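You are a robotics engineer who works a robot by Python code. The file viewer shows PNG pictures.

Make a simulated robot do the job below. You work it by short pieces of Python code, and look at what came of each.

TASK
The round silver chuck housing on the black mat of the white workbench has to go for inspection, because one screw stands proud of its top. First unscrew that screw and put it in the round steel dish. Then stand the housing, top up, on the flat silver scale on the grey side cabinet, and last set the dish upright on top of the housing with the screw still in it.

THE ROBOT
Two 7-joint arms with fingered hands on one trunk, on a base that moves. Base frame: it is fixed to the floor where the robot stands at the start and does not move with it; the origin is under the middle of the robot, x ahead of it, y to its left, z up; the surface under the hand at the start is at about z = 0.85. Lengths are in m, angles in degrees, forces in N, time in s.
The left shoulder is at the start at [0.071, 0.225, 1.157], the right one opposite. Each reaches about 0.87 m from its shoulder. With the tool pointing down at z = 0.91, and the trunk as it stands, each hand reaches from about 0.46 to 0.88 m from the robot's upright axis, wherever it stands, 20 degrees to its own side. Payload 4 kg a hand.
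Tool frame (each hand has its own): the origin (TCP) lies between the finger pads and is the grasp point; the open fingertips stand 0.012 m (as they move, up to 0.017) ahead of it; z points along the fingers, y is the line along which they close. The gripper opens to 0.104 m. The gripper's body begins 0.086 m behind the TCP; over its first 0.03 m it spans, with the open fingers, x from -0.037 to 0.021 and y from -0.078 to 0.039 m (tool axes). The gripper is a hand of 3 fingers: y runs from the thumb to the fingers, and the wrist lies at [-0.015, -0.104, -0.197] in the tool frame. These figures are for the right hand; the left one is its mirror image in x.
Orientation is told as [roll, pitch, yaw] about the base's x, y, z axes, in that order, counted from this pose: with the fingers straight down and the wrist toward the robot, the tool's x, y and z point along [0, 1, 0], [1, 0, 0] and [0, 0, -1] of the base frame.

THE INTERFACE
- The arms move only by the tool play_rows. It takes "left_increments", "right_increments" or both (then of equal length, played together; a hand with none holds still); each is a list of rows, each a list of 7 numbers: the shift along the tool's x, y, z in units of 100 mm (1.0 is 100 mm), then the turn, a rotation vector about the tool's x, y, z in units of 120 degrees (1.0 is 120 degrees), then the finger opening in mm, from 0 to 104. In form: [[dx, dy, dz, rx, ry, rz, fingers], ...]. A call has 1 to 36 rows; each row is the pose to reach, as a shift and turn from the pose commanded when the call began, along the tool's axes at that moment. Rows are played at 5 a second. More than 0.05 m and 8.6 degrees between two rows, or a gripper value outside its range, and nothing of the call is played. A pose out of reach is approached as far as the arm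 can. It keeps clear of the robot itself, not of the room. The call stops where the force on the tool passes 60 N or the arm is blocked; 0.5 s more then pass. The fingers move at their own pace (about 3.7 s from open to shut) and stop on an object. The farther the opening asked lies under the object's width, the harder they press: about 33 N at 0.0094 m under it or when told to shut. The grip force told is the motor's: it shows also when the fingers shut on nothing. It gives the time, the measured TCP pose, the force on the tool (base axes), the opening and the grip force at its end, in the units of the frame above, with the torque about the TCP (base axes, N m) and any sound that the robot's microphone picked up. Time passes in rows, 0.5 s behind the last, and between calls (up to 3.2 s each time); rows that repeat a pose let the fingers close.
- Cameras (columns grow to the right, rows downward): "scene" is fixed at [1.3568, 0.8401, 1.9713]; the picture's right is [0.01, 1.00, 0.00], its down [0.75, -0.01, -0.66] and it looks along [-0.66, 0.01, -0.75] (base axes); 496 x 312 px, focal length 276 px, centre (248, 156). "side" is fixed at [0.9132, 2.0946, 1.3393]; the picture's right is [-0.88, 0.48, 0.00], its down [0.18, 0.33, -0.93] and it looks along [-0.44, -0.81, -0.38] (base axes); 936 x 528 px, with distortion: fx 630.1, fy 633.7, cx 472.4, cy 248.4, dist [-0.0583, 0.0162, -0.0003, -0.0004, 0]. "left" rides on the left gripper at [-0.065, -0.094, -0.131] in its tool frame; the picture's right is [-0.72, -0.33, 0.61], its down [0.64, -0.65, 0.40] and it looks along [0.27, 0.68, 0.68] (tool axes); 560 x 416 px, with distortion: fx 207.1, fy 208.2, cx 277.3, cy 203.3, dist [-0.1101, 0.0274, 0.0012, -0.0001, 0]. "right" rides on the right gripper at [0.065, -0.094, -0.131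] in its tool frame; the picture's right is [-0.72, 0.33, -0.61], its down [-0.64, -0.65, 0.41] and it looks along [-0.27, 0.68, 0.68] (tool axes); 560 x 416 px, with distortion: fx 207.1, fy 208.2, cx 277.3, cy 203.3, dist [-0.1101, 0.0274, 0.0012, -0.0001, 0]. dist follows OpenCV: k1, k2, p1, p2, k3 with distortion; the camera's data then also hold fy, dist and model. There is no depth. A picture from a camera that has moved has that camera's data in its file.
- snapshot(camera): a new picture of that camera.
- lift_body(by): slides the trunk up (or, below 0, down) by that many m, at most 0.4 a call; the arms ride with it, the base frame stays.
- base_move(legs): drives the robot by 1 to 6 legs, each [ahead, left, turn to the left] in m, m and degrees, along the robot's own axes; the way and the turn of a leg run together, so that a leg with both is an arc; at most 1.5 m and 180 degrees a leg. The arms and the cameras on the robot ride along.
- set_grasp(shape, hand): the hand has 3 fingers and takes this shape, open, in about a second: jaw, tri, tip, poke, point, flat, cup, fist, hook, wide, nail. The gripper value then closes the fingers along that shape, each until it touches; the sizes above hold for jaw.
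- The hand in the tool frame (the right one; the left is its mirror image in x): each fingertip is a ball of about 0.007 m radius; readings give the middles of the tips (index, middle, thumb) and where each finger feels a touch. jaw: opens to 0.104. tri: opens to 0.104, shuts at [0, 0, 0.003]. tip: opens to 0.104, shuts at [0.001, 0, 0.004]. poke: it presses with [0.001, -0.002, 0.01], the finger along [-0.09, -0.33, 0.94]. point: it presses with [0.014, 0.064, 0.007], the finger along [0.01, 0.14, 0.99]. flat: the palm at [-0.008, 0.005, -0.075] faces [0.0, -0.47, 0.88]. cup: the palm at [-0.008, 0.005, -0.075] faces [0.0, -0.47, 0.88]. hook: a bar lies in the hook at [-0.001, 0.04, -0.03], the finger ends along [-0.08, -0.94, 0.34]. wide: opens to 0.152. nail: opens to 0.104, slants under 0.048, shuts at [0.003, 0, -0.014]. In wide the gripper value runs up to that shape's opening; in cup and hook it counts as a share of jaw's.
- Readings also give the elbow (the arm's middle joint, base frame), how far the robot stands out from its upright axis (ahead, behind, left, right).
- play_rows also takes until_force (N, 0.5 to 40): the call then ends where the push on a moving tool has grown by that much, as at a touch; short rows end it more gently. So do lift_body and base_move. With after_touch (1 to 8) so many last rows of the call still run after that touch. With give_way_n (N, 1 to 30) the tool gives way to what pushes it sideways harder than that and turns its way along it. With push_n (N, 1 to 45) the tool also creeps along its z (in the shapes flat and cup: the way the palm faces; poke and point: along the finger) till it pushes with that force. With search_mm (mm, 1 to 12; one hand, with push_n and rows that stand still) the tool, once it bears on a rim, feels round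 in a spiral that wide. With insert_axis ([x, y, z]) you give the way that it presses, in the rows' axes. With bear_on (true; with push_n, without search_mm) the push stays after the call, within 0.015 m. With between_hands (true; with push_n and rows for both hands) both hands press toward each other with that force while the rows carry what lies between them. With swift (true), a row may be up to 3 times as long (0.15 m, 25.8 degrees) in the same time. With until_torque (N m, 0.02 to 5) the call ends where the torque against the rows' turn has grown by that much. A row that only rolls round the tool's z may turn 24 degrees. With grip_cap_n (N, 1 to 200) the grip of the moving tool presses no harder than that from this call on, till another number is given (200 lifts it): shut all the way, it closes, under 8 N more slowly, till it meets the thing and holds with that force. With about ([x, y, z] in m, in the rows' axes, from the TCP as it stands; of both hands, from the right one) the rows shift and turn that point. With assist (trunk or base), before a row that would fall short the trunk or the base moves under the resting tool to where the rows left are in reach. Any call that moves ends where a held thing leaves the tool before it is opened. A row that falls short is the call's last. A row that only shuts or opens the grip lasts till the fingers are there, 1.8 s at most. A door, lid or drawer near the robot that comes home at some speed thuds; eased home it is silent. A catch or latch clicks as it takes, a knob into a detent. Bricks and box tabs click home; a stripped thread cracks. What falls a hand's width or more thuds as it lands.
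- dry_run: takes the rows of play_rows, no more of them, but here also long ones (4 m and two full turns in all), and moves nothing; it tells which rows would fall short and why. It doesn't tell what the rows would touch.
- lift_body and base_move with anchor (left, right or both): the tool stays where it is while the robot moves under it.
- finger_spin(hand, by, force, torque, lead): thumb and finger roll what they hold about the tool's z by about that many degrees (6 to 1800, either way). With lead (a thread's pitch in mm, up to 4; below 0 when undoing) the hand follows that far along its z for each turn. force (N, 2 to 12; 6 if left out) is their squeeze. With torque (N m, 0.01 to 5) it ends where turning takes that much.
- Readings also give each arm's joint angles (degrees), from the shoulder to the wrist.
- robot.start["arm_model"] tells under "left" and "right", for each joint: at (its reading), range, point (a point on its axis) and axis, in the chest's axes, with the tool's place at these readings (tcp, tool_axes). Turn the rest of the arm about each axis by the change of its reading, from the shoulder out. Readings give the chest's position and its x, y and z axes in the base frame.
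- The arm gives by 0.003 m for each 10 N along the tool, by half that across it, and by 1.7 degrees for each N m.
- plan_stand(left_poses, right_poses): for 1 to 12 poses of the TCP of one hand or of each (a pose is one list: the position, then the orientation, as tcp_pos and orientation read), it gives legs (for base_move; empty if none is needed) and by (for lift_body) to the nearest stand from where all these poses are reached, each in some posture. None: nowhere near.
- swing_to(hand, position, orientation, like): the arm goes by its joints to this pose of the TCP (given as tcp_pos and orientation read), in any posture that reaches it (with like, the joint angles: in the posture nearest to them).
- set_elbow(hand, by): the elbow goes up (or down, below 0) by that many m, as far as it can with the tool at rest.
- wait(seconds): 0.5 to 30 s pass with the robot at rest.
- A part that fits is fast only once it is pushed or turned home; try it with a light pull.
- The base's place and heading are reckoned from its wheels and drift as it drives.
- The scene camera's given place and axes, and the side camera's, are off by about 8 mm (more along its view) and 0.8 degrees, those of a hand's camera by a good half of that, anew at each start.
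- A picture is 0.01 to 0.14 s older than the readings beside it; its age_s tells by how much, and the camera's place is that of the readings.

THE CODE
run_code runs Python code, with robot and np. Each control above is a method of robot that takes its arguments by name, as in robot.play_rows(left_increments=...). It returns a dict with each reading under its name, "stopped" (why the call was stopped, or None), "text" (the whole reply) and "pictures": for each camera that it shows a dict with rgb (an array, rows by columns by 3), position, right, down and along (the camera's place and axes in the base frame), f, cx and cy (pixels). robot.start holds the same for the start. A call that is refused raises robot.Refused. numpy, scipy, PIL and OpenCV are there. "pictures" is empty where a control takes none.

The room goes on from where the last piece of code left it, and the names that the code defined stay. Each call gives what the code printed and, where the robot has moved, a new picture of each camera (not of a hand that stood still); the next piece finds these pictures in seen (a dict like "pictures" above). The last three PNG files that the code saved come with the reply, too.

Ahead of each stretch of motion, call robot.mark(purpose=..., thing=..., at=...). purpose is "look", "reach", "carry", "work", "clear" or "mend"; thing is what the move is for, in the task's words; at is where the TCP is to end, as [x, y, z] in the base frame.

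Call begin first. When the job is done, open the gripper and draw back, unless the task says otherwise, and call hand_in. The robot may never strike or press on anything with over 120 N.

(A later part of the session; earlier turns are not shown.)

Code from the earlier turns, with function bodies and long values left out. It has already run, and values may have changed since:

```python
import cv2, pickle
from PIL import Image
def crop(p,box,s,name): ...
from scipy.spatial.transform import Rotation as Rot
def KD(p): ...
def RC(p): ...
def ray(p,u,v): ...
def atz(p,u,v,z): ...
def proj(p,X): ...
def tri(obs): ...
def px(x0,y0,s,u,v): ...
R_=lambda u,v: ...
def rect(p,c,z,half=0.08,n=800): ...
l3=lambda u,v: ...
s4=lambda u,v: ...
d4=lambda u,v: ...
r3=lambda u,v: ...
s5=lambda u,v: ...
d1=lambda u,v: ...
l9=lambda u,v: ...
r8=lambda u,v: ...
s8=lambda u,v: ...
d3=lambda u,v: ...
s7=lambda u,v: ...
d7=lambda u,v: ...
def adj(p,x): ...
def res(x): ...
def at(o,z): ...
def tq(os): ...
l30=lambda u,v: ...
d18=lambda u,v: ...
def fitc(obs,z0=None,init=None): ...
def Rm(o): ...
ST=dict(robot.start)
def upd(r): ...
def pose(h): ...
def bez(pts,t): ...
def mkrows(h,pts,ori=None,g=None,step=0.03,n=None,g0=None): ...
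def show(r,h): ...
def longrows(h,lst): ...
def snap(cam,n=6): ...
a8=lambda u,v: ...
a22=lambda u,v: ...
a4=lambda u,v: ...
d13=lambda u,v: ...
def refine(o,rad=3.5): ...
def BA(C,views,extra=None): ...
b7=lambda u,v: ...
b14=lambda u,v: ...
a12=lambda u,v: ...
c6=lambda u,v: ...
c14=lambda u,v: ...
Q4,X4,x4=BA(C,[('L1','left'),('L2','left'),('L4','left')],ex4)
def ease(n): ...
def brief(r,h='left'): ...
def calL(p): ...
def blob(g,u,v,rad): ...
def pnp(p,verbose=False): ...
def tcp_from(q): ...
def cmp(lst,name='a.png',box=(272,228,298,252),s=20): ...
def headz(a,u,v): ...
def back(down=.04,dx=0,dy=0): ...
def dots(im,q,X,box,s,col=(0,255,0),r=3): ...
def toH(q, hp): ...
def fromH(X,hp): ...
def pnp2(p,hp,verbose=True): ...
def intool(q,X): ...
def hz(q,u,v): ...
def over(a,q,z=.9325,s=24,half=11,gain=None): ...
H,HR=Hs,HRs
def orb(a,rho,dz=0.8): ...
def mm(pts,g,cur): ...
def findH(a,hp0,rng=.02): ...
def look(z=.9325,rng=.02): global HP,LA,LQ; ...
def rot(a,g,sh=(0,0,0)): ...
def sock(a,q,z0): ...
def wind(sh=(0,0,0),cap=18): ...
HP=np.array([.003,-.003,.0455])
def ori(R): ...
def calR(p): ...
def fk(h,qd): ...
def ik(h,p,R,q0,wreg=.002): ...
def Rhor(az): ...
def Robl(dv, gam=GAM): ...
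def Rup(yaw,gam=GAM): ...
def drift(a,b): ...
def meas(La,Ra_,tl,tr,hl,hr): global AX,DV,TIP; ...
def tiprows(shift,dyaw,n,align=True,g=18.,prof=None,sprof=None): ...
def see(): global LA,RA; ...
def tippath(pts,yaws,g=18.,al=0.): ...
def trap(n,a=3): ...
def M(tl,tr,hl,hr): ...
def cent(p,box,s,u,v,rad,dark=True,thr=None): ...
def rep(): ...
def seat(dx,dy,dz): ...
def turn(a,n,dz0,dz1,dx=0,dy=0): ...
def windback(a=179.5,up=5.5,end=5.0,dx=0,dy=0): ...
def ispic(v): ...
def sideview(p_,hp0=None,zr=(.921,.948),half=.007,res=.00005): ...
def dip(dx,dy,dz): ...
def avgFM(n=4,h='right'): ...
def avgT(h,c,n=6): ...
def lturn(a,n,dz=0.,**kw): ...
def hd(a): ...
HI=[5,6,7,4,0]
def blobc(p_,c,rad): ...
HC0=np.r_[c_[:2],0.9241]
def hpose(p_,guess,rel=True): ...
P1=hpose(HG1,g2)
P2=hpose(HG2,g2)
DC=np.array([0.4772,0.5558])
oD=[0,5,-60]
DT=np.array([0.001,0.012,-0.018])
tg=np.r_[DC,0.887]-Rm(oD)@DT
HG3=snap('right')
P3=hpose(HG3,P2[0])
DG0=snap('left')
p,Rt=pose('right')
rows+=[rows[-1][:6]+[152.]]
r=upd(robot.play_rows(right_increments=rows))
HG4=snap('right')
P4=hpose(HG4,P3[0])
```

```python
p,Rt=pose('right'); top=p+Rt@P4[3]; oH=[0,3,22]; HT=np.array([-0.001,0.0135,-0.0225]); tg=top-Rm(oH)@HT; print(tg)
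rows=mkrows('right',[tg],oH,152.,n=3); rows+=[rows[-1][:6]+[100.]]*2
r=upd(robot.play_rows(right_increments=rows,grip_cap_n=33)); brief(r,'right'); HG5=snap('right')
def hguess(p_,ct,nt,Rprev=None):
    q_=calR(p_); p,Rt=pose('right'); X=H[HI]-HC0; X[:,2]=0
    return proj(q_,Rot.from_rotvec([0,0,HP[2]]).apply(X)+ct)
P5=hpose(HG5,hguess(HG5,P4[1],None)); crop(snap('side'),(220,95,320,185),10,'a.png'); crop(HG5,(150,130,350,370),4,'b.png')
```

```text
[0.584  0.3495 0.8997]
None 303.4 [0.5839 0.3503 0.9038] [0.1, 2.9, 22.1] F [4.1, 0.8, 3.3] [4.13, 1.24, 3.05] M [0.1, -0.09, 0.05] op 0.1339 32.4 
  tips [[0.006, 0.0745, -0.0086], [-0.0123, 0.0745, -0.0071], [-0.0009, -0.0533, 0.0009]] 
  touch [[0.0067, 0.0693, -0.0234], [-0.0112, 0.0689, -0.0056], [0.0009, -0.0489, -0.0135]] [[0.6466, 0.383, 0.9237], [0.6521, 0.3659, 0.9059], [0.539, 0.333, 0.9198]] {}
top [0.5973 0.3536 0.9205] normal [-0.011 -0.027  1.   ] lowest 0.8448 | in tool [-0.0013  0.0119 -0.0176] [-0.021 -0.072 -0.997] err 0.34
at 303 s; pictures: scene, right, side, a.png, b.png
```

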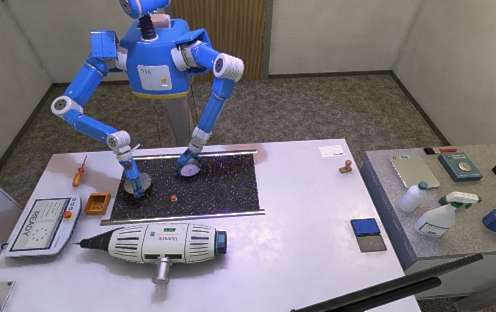

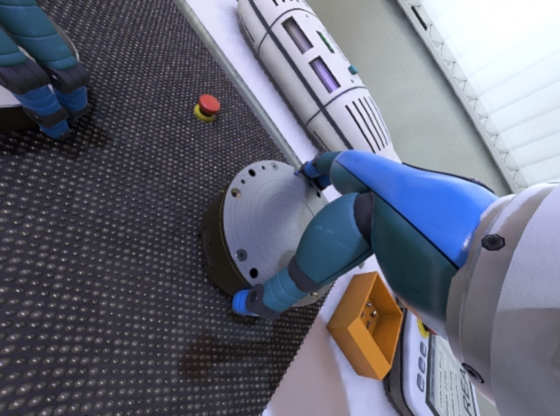

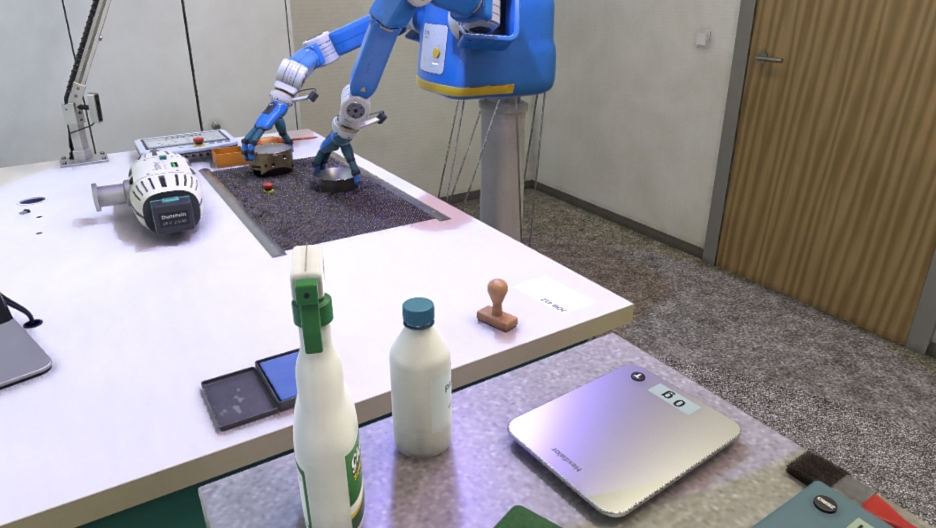

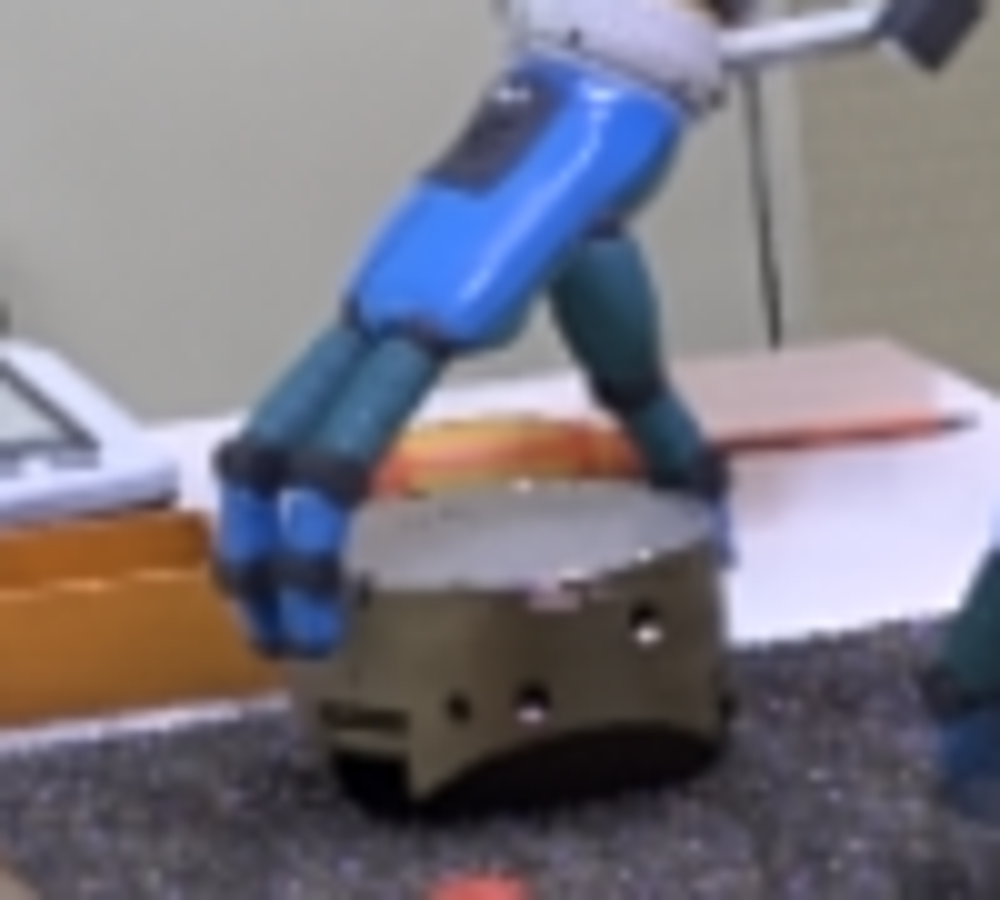

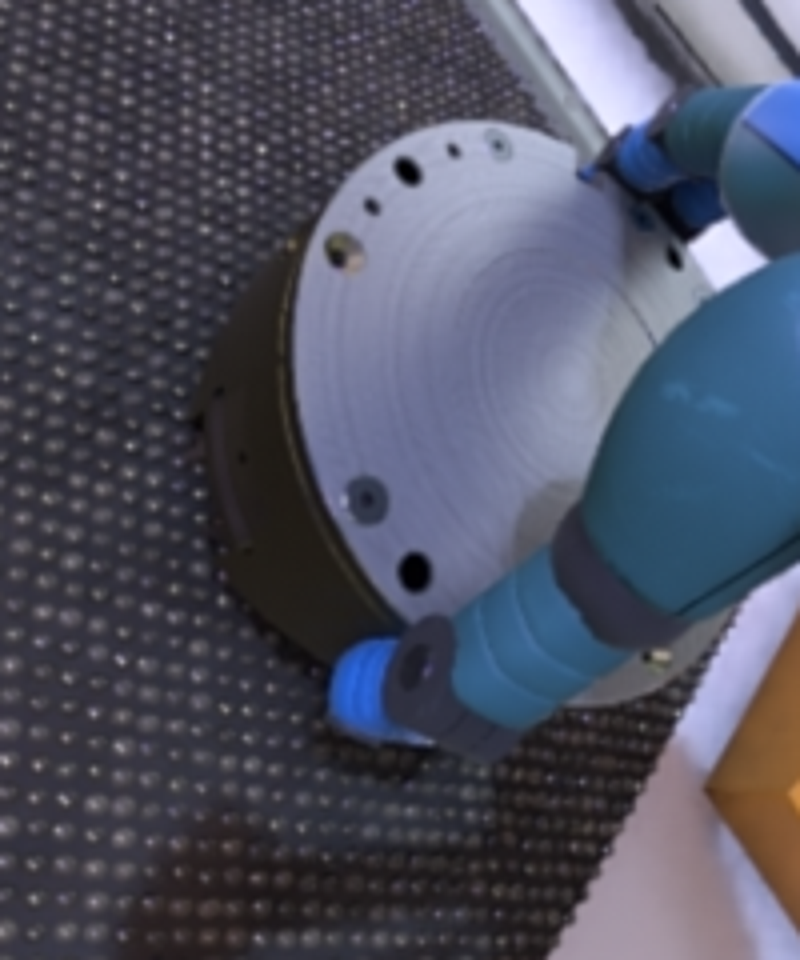

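```python
robot.mark(purpose='carry',thing='chuck housing',at=[0.50,1.678,0.945])
r=upd(robot.lift_body(by=0.022)); brief(r,'right'); brief(r,'left'); HG6=snap('right'); P6=hpose(HG6,(P5[0]+P1[0])/2); DG1=snap('left'); S6=snap('side')
r=upd(robot.wait(seconds=3)); brief(r,'right'); brief(r,'left'); HG7=snap('right'); P7=hpose(HG7,P6[0]); DG2=snap('left'); S7=snap('side')
def trio(lst,box,s,name):
    w,h=(box[2]-box[0])*s,(box[3]-box[1])*s; W=Image.new('RGB',(w*len(lst),h))
    for i,x in enumerate(lst): W.paste(Image.fromarray(x['rgb']).crop(box).resize((w,h),Image.BICUBIC),(w*i,0))
    W.save(name)
trio([HG5,HG6,HG7],(190,150,340,330),3,'a.png'); trio([DG0,DG1,DG2],(200,150,350,330),3,'b.png'); trio([S6,S7],(235,110,370,200),6,'c.png')
```

```text
None 304.3 [0.5835 0.3487 0.9224] [0.1, 3.5, 22.2] F [0.3, 0.2, -12.9] None M [-0.04, 0.1, -0.03] op 0.1316 32.7 
  tips [[0.0057, 0.0708, -0.0081], [-0.0119, 0.0708, -0.006], [0.003, -0.0564, 0.0006]] 
  touch [[0.0057, 0.0667, -0.015], [-0.0104, 0.0671, -0.0045], [0.0018, -0.0508, -0.0091]] [[0.6438, 0.3795, 0.9333], [0.6497, 0.3645, 0.9228], [0.5364, 0.3314, 0.9346]] {}
None 304.3 [0.4696 0.5667 0.8938] [0.1, 5.3, -59.9] F [-0.9, -0.5, -1.0] None M [0.03, 0.03, 0.01] op 0.1137 10.5 
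  tips [[-0.006, 0.0665, -0.003], [0.0114, 0.0568, 0.0032], [-0.0005, -0.0614, 0.0002]] 
  touch [[-0.0067, 0.0581, -0.0223], [0.01, 0.0581, -0.0217], [0.0015, -0.0552, -0.0107]] [[0.4938, 0.5115, 0.9106], [0.5082, 0.5199, 0.9101], [0.4438, 0.6141, 0.9096]] {}
top [0.593  0.354  0.9383] normal [ 0.007 -0.004  1.   ] lowest 0.8638 | in tool [-0.0001  0.0097 -0.0161] [-0.008 -0.058 -0.998] err 0.33
None 307.3 [0.5838 0.3488 0.9225] [0.1, 3.5, 22.1] F [0.3, 0.6, -12.7] [-0.08, 0.01, -13.62] M [-0.05, 0.1, -0.03] op 0.1319 32.9 
  tips [[0.0066, 0.0725, -0.0079], [-0.0104, 0.0715, -0.0059], [-0.0002, -0.0559, 0.0011]] 
  touch [[0.007, 0.0662, -0.0151], [-0.0099, 0.0678, -0.0048], [0.0015, -0.0504, -0.0083]] [[0.6433, 0.3805, 0.9335], [0.6505, 0.3652, 0.9231], [0.5371, 0.3314, 0.9339]] {}
None 307.3 [0.4698 0.5662 0.8943] [0.1, 5.3, -59.9] F [0.2, 0.4, -1.2] [-0.03, 0.07, -0.69] M [-0.01, -0.02, -0.04] op 0.1126 9.8 
  tips [[-0.006, 0.0665, -0.003], [0.0114, 0.0568, 0.0032], [-0.0013, -0.0619, 0.0001]] 
  touch [[-0.0058, 0.0575, -0.021], [0.0094, 0.058, -0.0205], [0.0001, -0.0565, -0.0116]] [[0.4944, 0.5121, 0.9099], [0.5078, 0.5193, 0.9094], [0.4422, 0.614, 0.9111]] {}
top [0.5939 0.3539 0.9386] normal [ 0.005 -0.008  1.   ] lowest 0.8641 | in tool [-0.0005  0.0101 -0.0163] [-0.01  -0.061 -0.998] err 0.31
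at 307 s; pictures: scene, right, left, side, a.png, b.png, c.png
```

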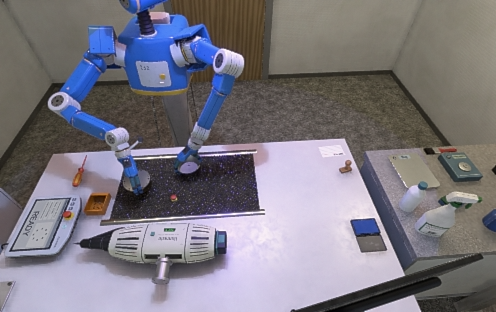

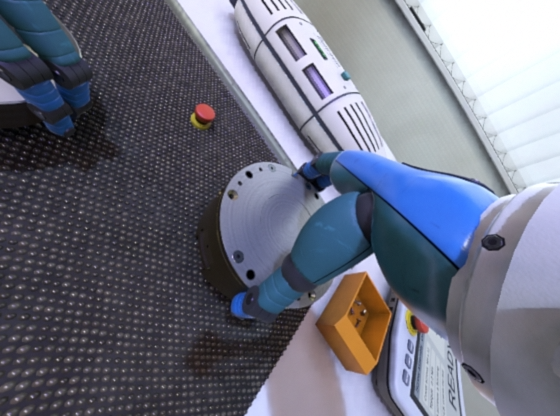

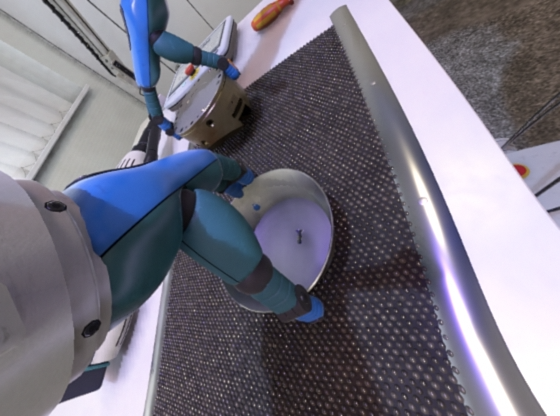

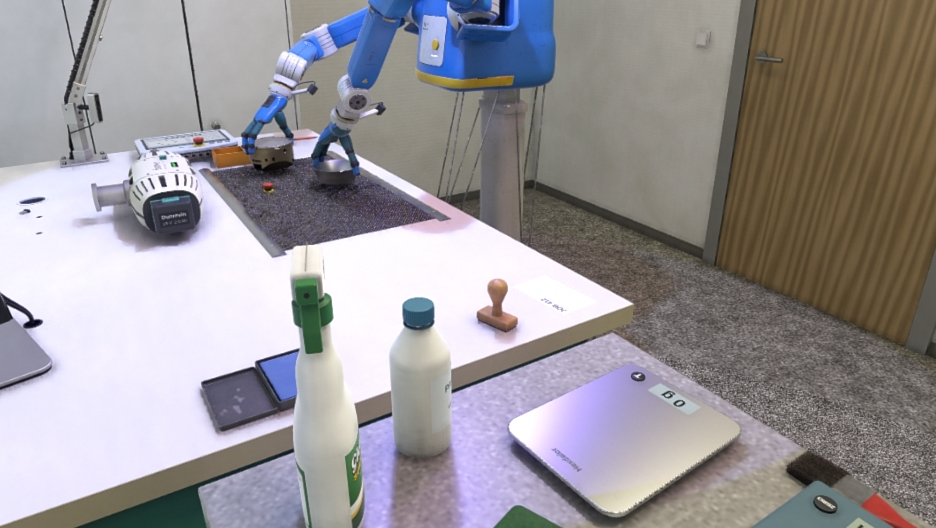

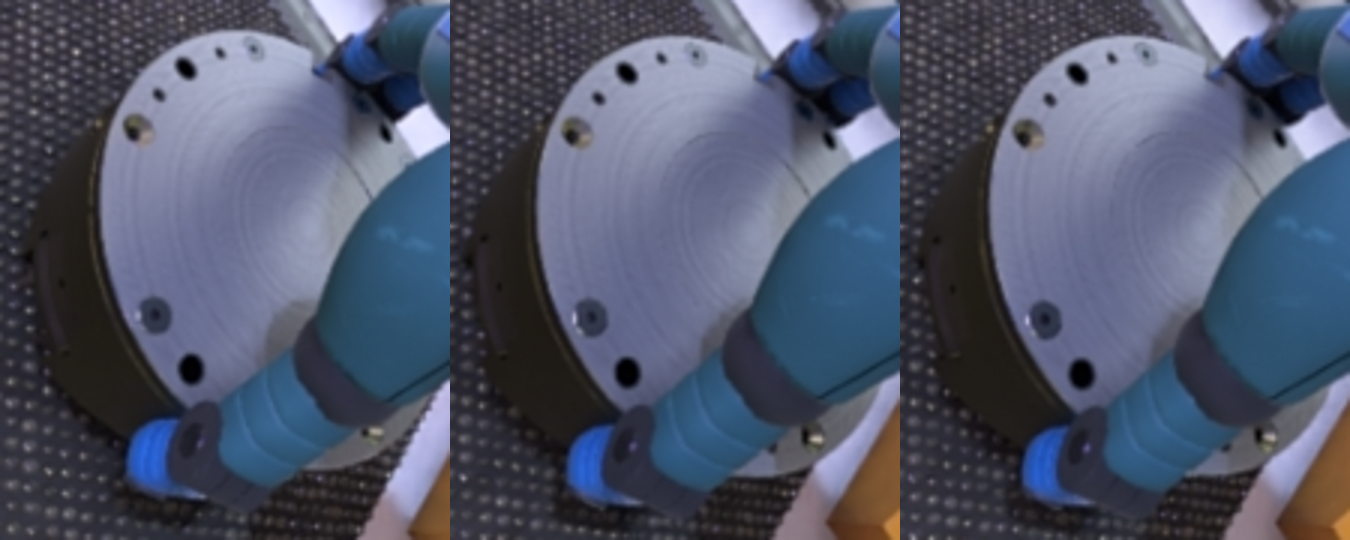

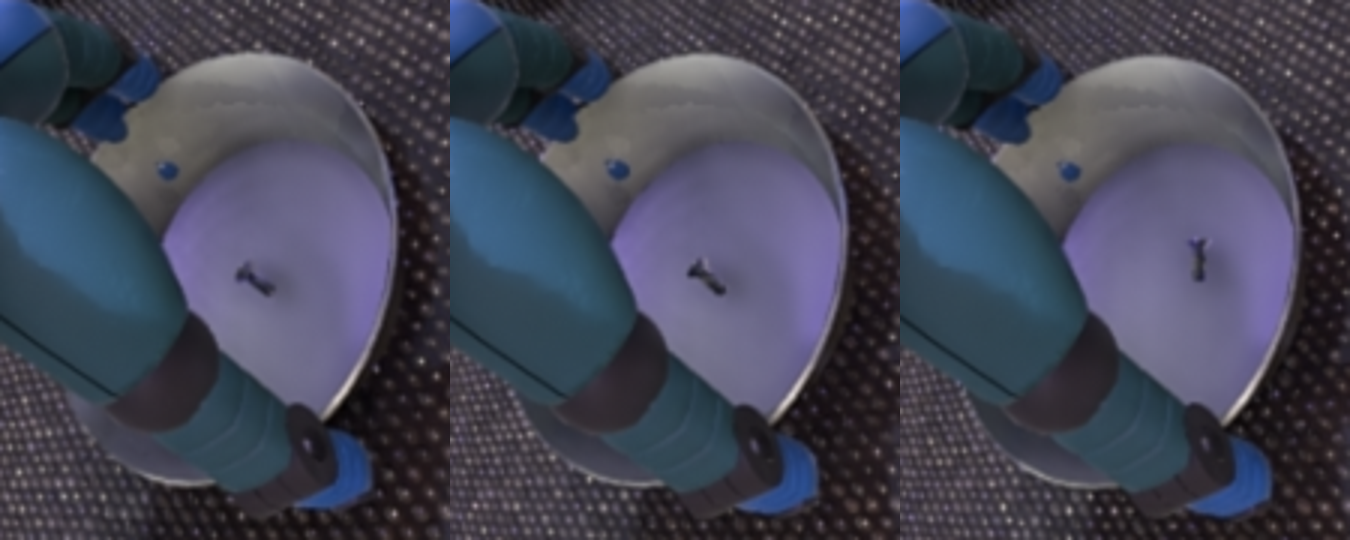

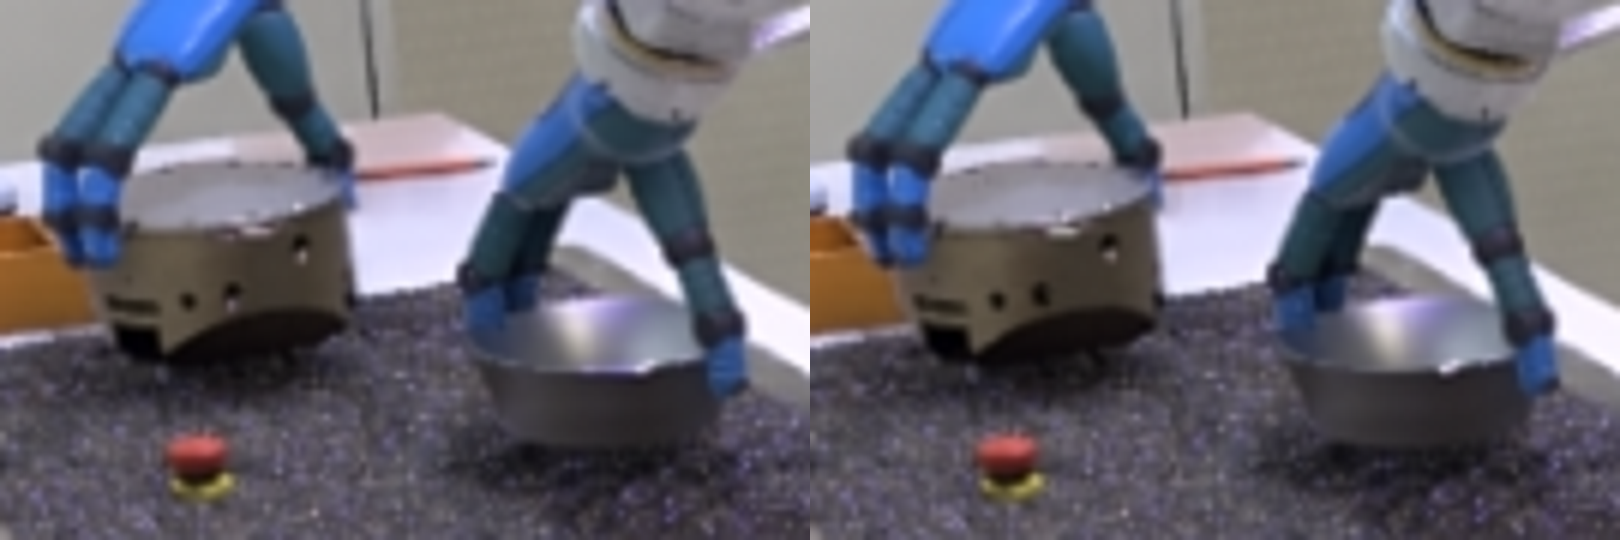

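```python
SC_=snap('scene'); crop(SC_,(320,130,496,260),7,'a.png'); crop(S7,(440,250,936,528),3,'b.png')
print('stamp top',tri([(Q4['side'],498,279),(Q4['scene'],349,161)])); print('teal corner',tri([(Q4['side'],822,481),(Q4['scene'],439,156)]))
print(ST['stands out'],ST['left_elbow'],ST['right_elbow'],ST['robot x, y, heading'],ST['trunk travel left (down, up)'],ST['left_joint angles'])
```

```text
stamp top (array([0.4692, 1.3563, 0.925 ]), [0.0014, 0.0014])
teal corner (array([0.4031, 1.8491, 0.898 ]), [0.0082, 0.0082])
[0.688, 0.305, 0.473, 0.428] [0.3262, 0.7807, 1.3781] [0.3363, 0.0239, 1.1678] [-0.0148, 0.3869, 0.0] [-0.694, 0.246] [99.6, 57.2, -139.9, 110.7, 151.4, 2.0, -58.1]
at 307 s; pictures: a.png, b.png
```

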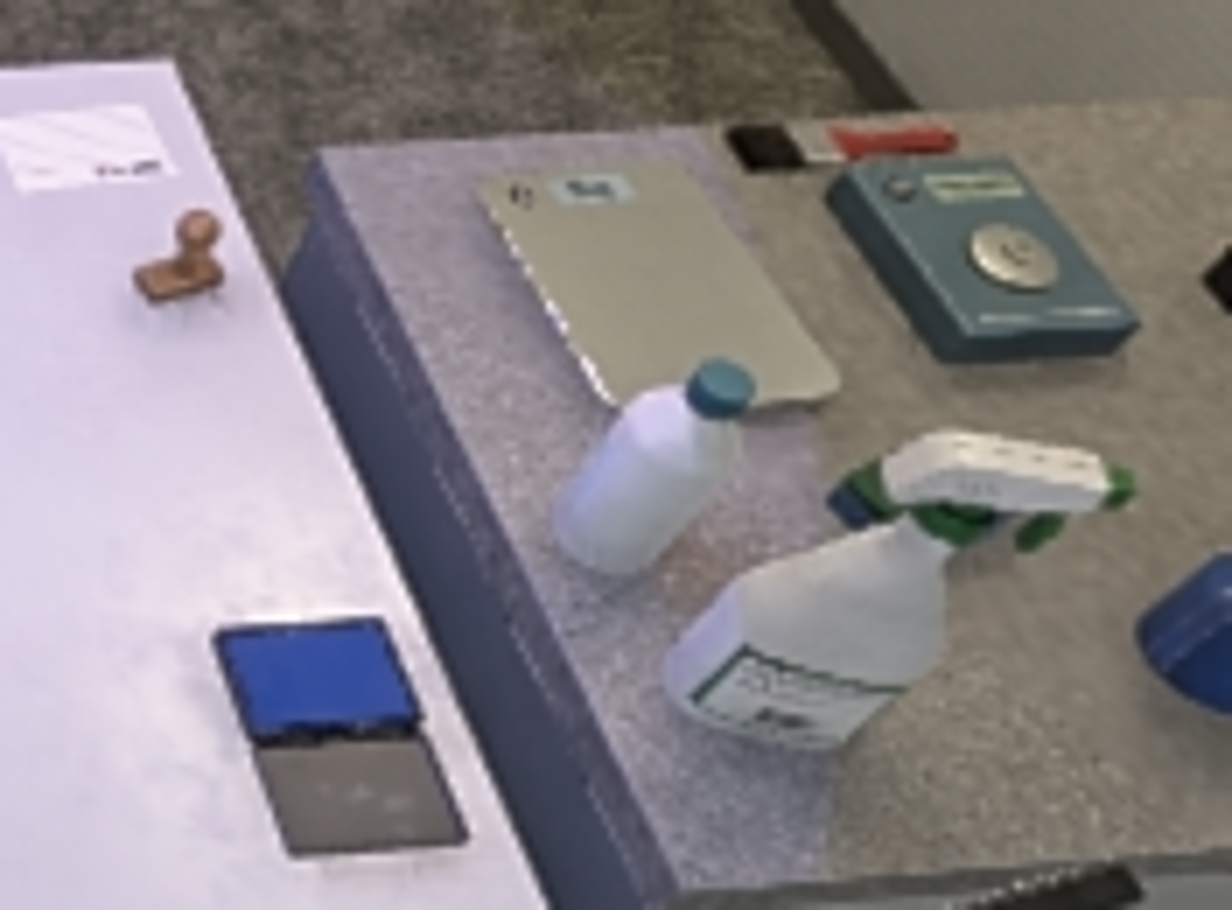

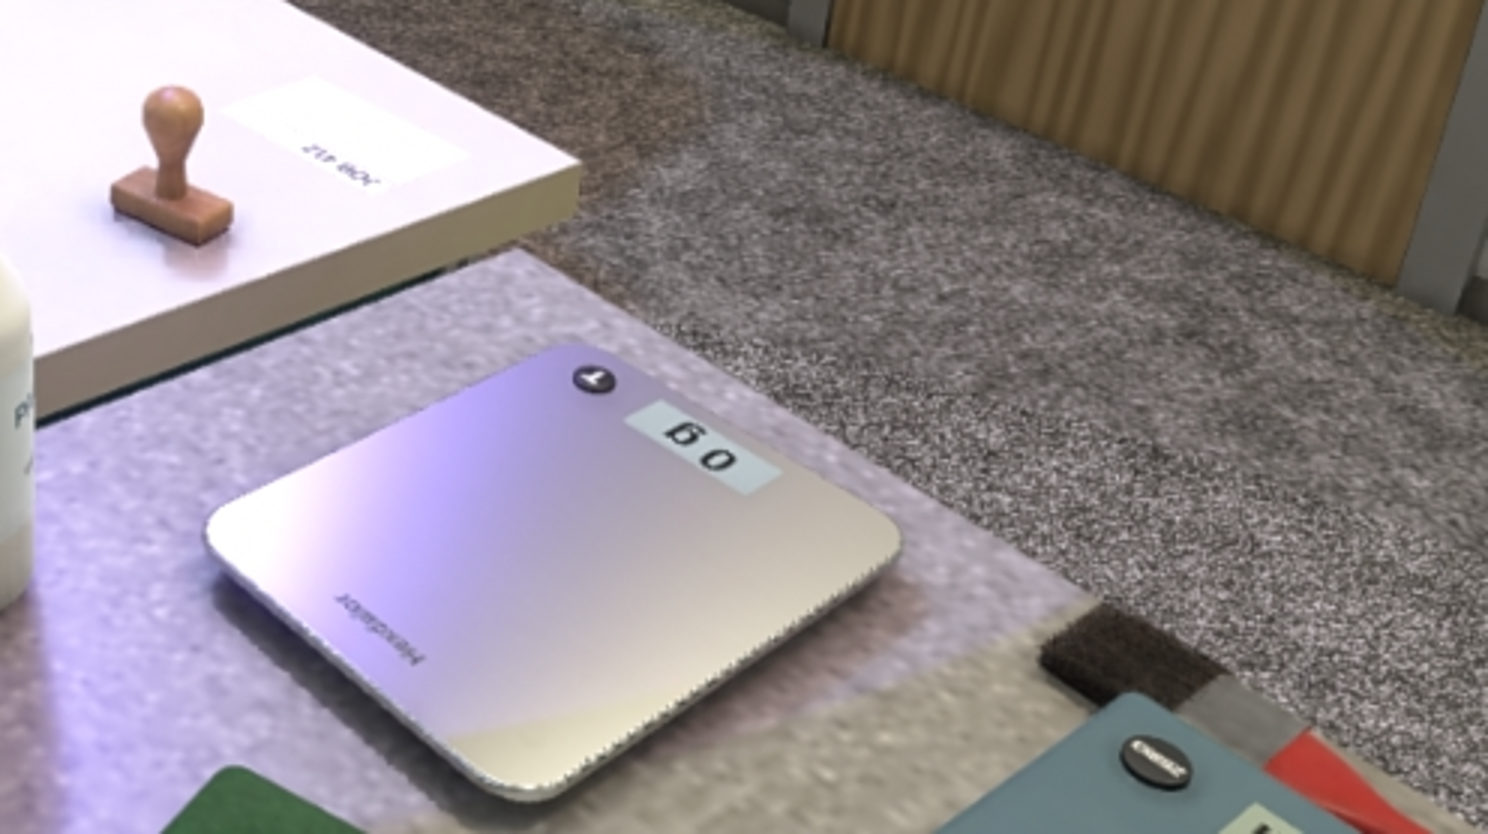

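```python
r=upd(robot.lift_body(by=0.10)); brief(r,'right'); P8=hpose(snap('right'),P7[0])
if r['stopped'] is None and P8[3][2]<-0.0135:
    r=upd(robot.base_move(legs=[[-0.098,1.329,0]])); brief(r,'right'); brief(r,'left'); print(r['robot x, y, heading'])
HG9=snap('right'); P9=hpose(HG9,P8[0]); DG3=snap('left'); S9=snap('side')
trio([HG7,HG9],(190,150,340,330),3,'a.png'); trio([DG2,DG3],(200,150,350,330),3,'b.png')
```

```text
None 309.2 [0.5835 0.3504 1.0199] [0.1, 3.6, 22.0] F [0.0, -0.1, -13.1] None M [-0.06, 0.09, -0.01] op 0.132 32.6 
  tips [[0.0061, 0.0729, -0.0093], [-0.0104, 0.0715, -0.0059], [0.0012, -0.0549, 0.0002]] 
  touch [[0.0059, 0.0683, -0.0163], [-0.01, 0.0685, -0.0062], [0.0015, -0.0501, -0.0073]] [[0.6455, 0.3818, 1.0319], [0.651, 0.3669, 1.0218], [0.537, 0.3332, 1.0303]] {}
top [0.5948 0.3527 1.0374] normal [ 0.007 -0.006  1.   ] lowest 0.9628 | in tool [-0.0002  0.0101 -0.0167] [-0.011 -0.058 -0.998] err 0.22
None 316.0 [0.4868 1.6612 1.0222] [0.1, 3.4, 21.5] F [0.9, -0.3, -13.1] None M [-0.05, 0.12, 0.04] op 0.1321 33.4 
  tips [[0.0071, 0.0728, -0.009], [-0.0112, 0.0727, -0.0062], [0.0012, -0.0549, 0.0002]] 
  touch [[0.0071, 0.068, -0.0166], [-0.0099, 0.0694, -0.005], [0.001, -0.0502, -0.0082]] [[0.5483, 1.693, 1.0348], [0.5552, 1.6775, 1.0231], [0.4403, 1.6439, 1.0334]] {}
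None 316.0 [0.3736 1.8796 0.9934] [0.0, 5.3, -60.4] F [0.6, -0.4, -0.6] None M [0.02, 0.02, 0.01] op 0.1136 10.4 
  tips [[-0.0063, 0.0663, -0.0032], [0.0114, 0.0568, 0.0032], [-0.0012, -0.0621, 0.0004]] 
  touch [[-0.006, 0.0571, -0.0213], [0.0099, 0.0574, -0.0223], [-0.0001, -0.0566, -0.0113]] [[0.3974, 1.8255, 1.0093], [0.4115, 1.833, 1.0103], [0.3462, 1.9276, 1.0099]] {}
[-0.1132, 1.7037, -0.3]
top [0.4975 1.6654 1.038 ] normal [ 0.014 -0.013  1.   ] lowest 0.9629 | in tool [-0.0002  0.0101 -0.0171] [-0.015 -0.053 -0.998] err 0.11
at 316 s; pictures: scene, right, left, side, a.png, b.png
```

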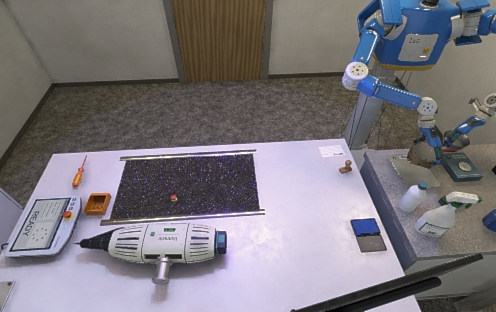

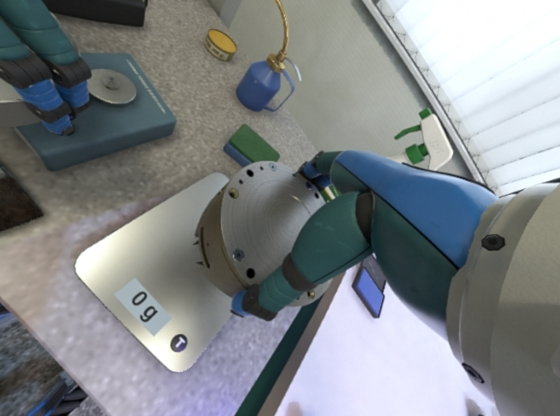

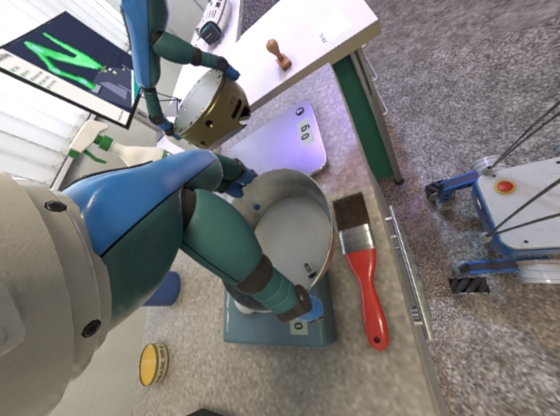

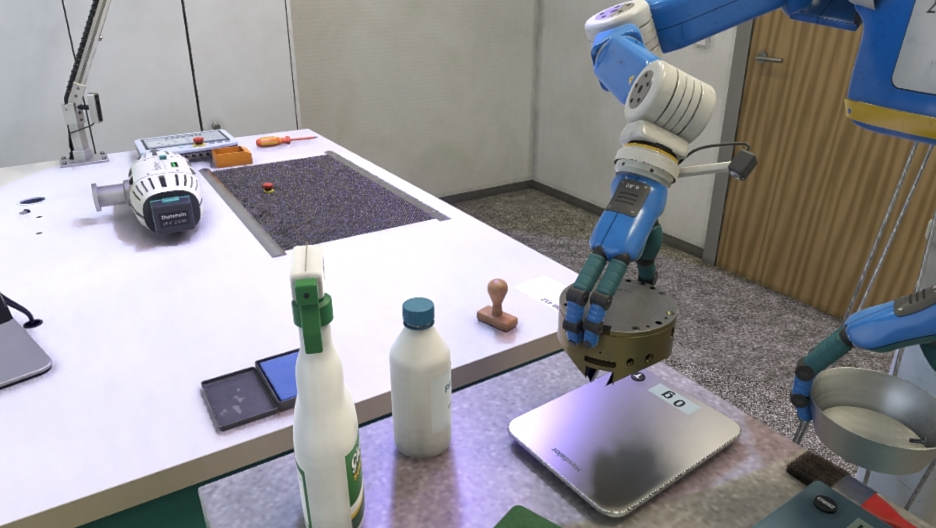

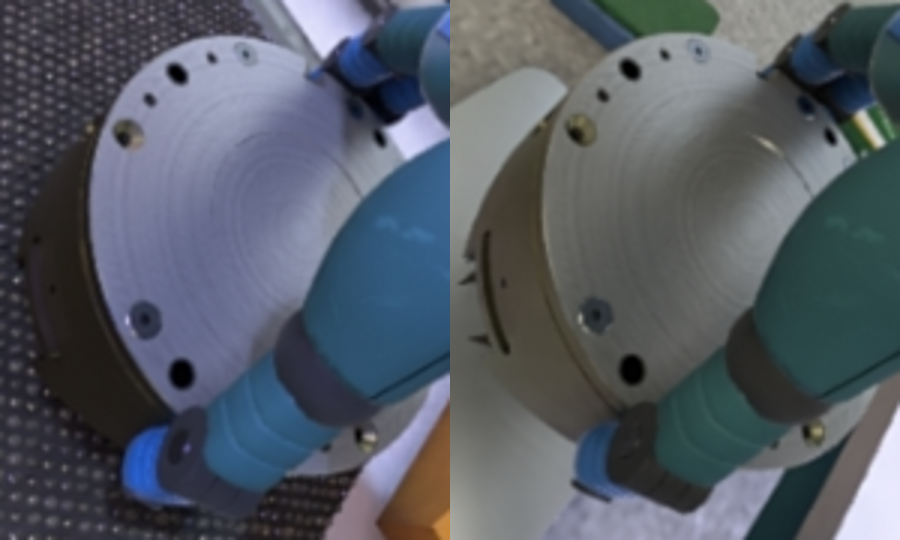

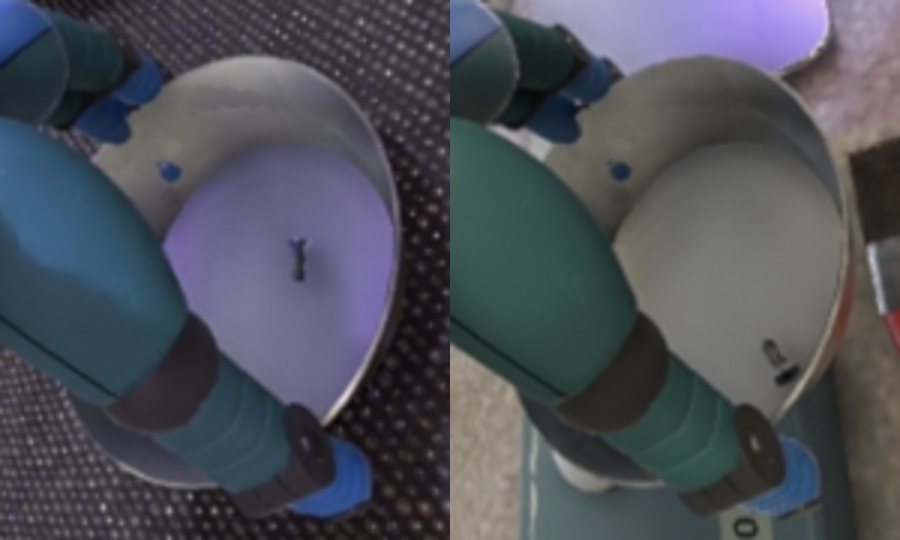

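```python
qr,ql=calR(HG9),calL(DG3)
print('T',tri([(qr,179,343),(ql,300,112)]),tri([(Q4['side'],638,376),(qr,179,343)]),atz(Q4['side'],638,376,.89))
ims=[rect(q_,[0.50,1.68],.888,.15,500) for q_ in (qr,ql,dict(Q4['side'],rgb=S9['rgb']))]
for im in ims: cv2.drawMarker(im,(250,250),(255,0,0))
Image.fromarray(np.hstack(ims)).save('a.png'); crop(S9,(545,265,695,400),6,'b.png'); crop(DG3,(160,55,265,160),8,'c.png')
```

```text
T (array([0.4035, 1.6143, 0.8884]), [0.001, 0.001]) (array([0.4071, 1.6093, 0.8815]), [0.0041, 0.0041]) [0.4175 1.6139 0.89  ]
at 316 s; pictures: a.png, b.png, c.png
```

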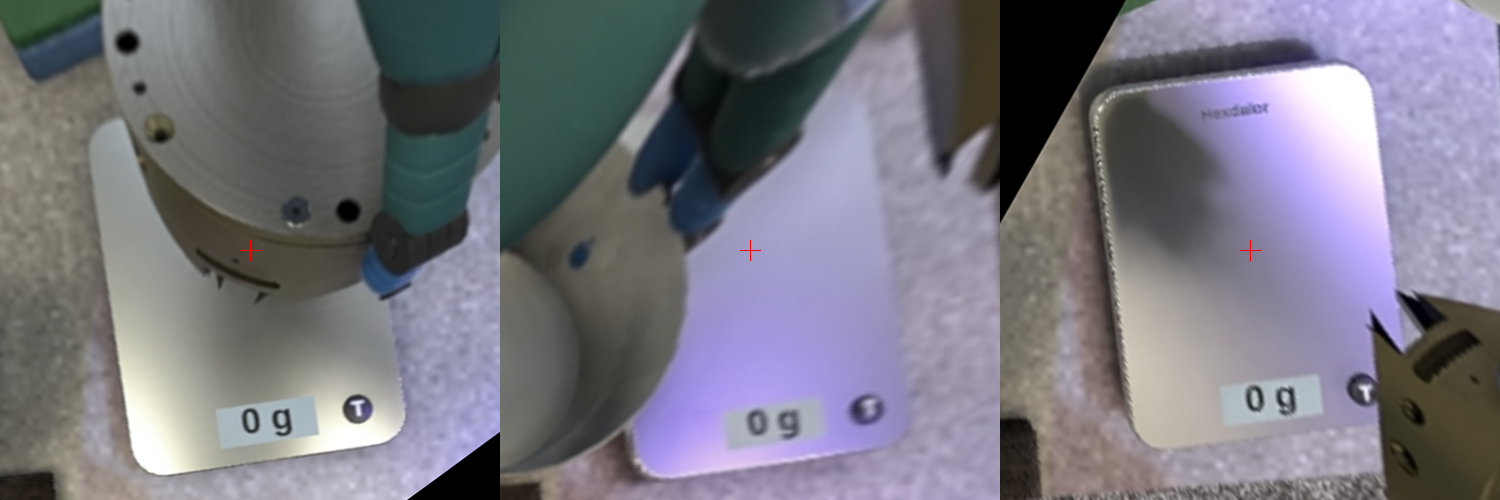

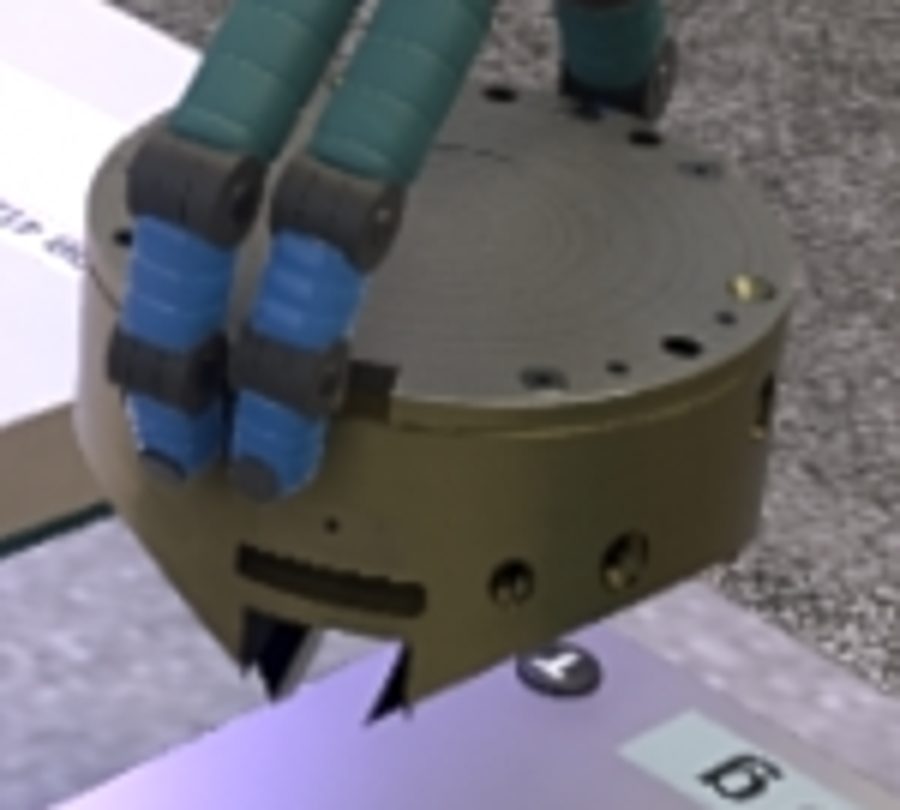

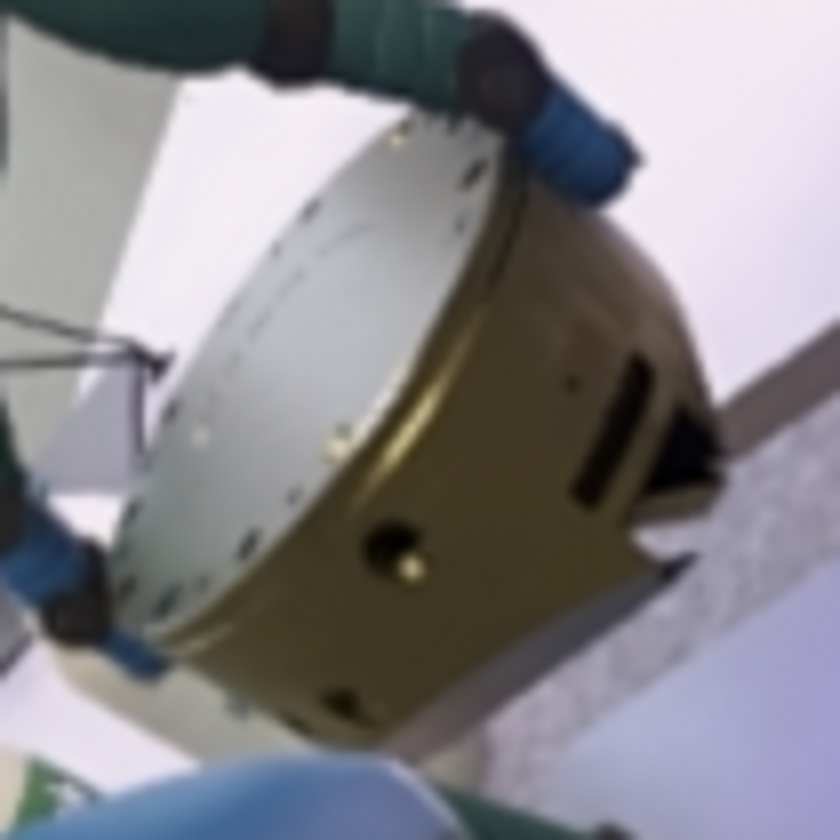

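```python
p,Rt=pose('right'); tg=p+[-0.001,0.0185,-0.068]
robot.mark(purpose='carry',thing='chuck housing',at=[float(v) for v in tg-[0,0,.012]])
oP=[0.1,3.0,21.5]
r=upd(robot.play_rows(right_increments=mkrows('right',[tg+[0,0,.04],tg],oP,100.,n=7))); brief(r,'right')
p,Rt=pose('right')
rows=[[*map(float,Rt.T@np.array([0,0,-z/100])),0,0,0,100.] for z in np.arange(2,22.1,2)]
r=upd(robot.play_rows(right_increments=rows,until_force=12)); brief(r,'right')
HG10=snap('right'); P10=hpose(HG10,P9[0]); crop(snap('side'),(490,290,760,528),4,'a.png')
```

```text
None 318.6 [0.4833 1.6814 0.9547] [0.0, 3.1, 21.5] F [0.0, -0.2, -13.9] None M [-0.04, 0.15, 0.02] op 0.1322 32.4 
  tips [[0.0063, 0.0728, -0.0095], [-0.0119, 0.0737, -0.0062], [0.0003, -0.0542, 0.0005]] 
  touch [[0.006, 0.0689, -0.0178], [-0.0107, 0.0686, -0.0068], [0.0009, -0.0495, -0.0089]] [[0.546, 1.7126, 0.9687], [0.5513, 1.6967, 0.9578], [0.4374, 1.6643, 0.9663]] {}
stopped in row 11 (right hand): the force on the tool changed by as much as was asked; the commanded pose now lies on the row's line, as far along as the tool got 321.6 [0.4844 1.6815 0.9403] [0.0, 2.8, 21.5] F [0.7, 0.3, -7.8] None M [0.09, -0.09, -0.01] op 0.1305 33.0 
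  tips [[0.0059, 0.0729, -0.0078], [-0.0115, 0.0738, -0.0049], [0.0008, -0.0536, 0.0006]] 
  touch [[0.0064, 0.0684, -0.0198], [-0.0107, 0.0685, -0.0051], [0.0009, -0.0492, -0.0044]] [[0.5465, 1.7128, 0.9567], [0.5522, 1.6967, 0.942], [0.4385, 1.6644, 0.9471]] {}
top [0.4952 1.683  0.9577] normal [ 0.003 -0.019  1.   ] lowest 0.8826 | in tool [-0.0005  0.0107 -0.0164] [-0.02  -0.051 -0.998] err 0.16
at 322 s; pictures: scene, right, side, a.png
```

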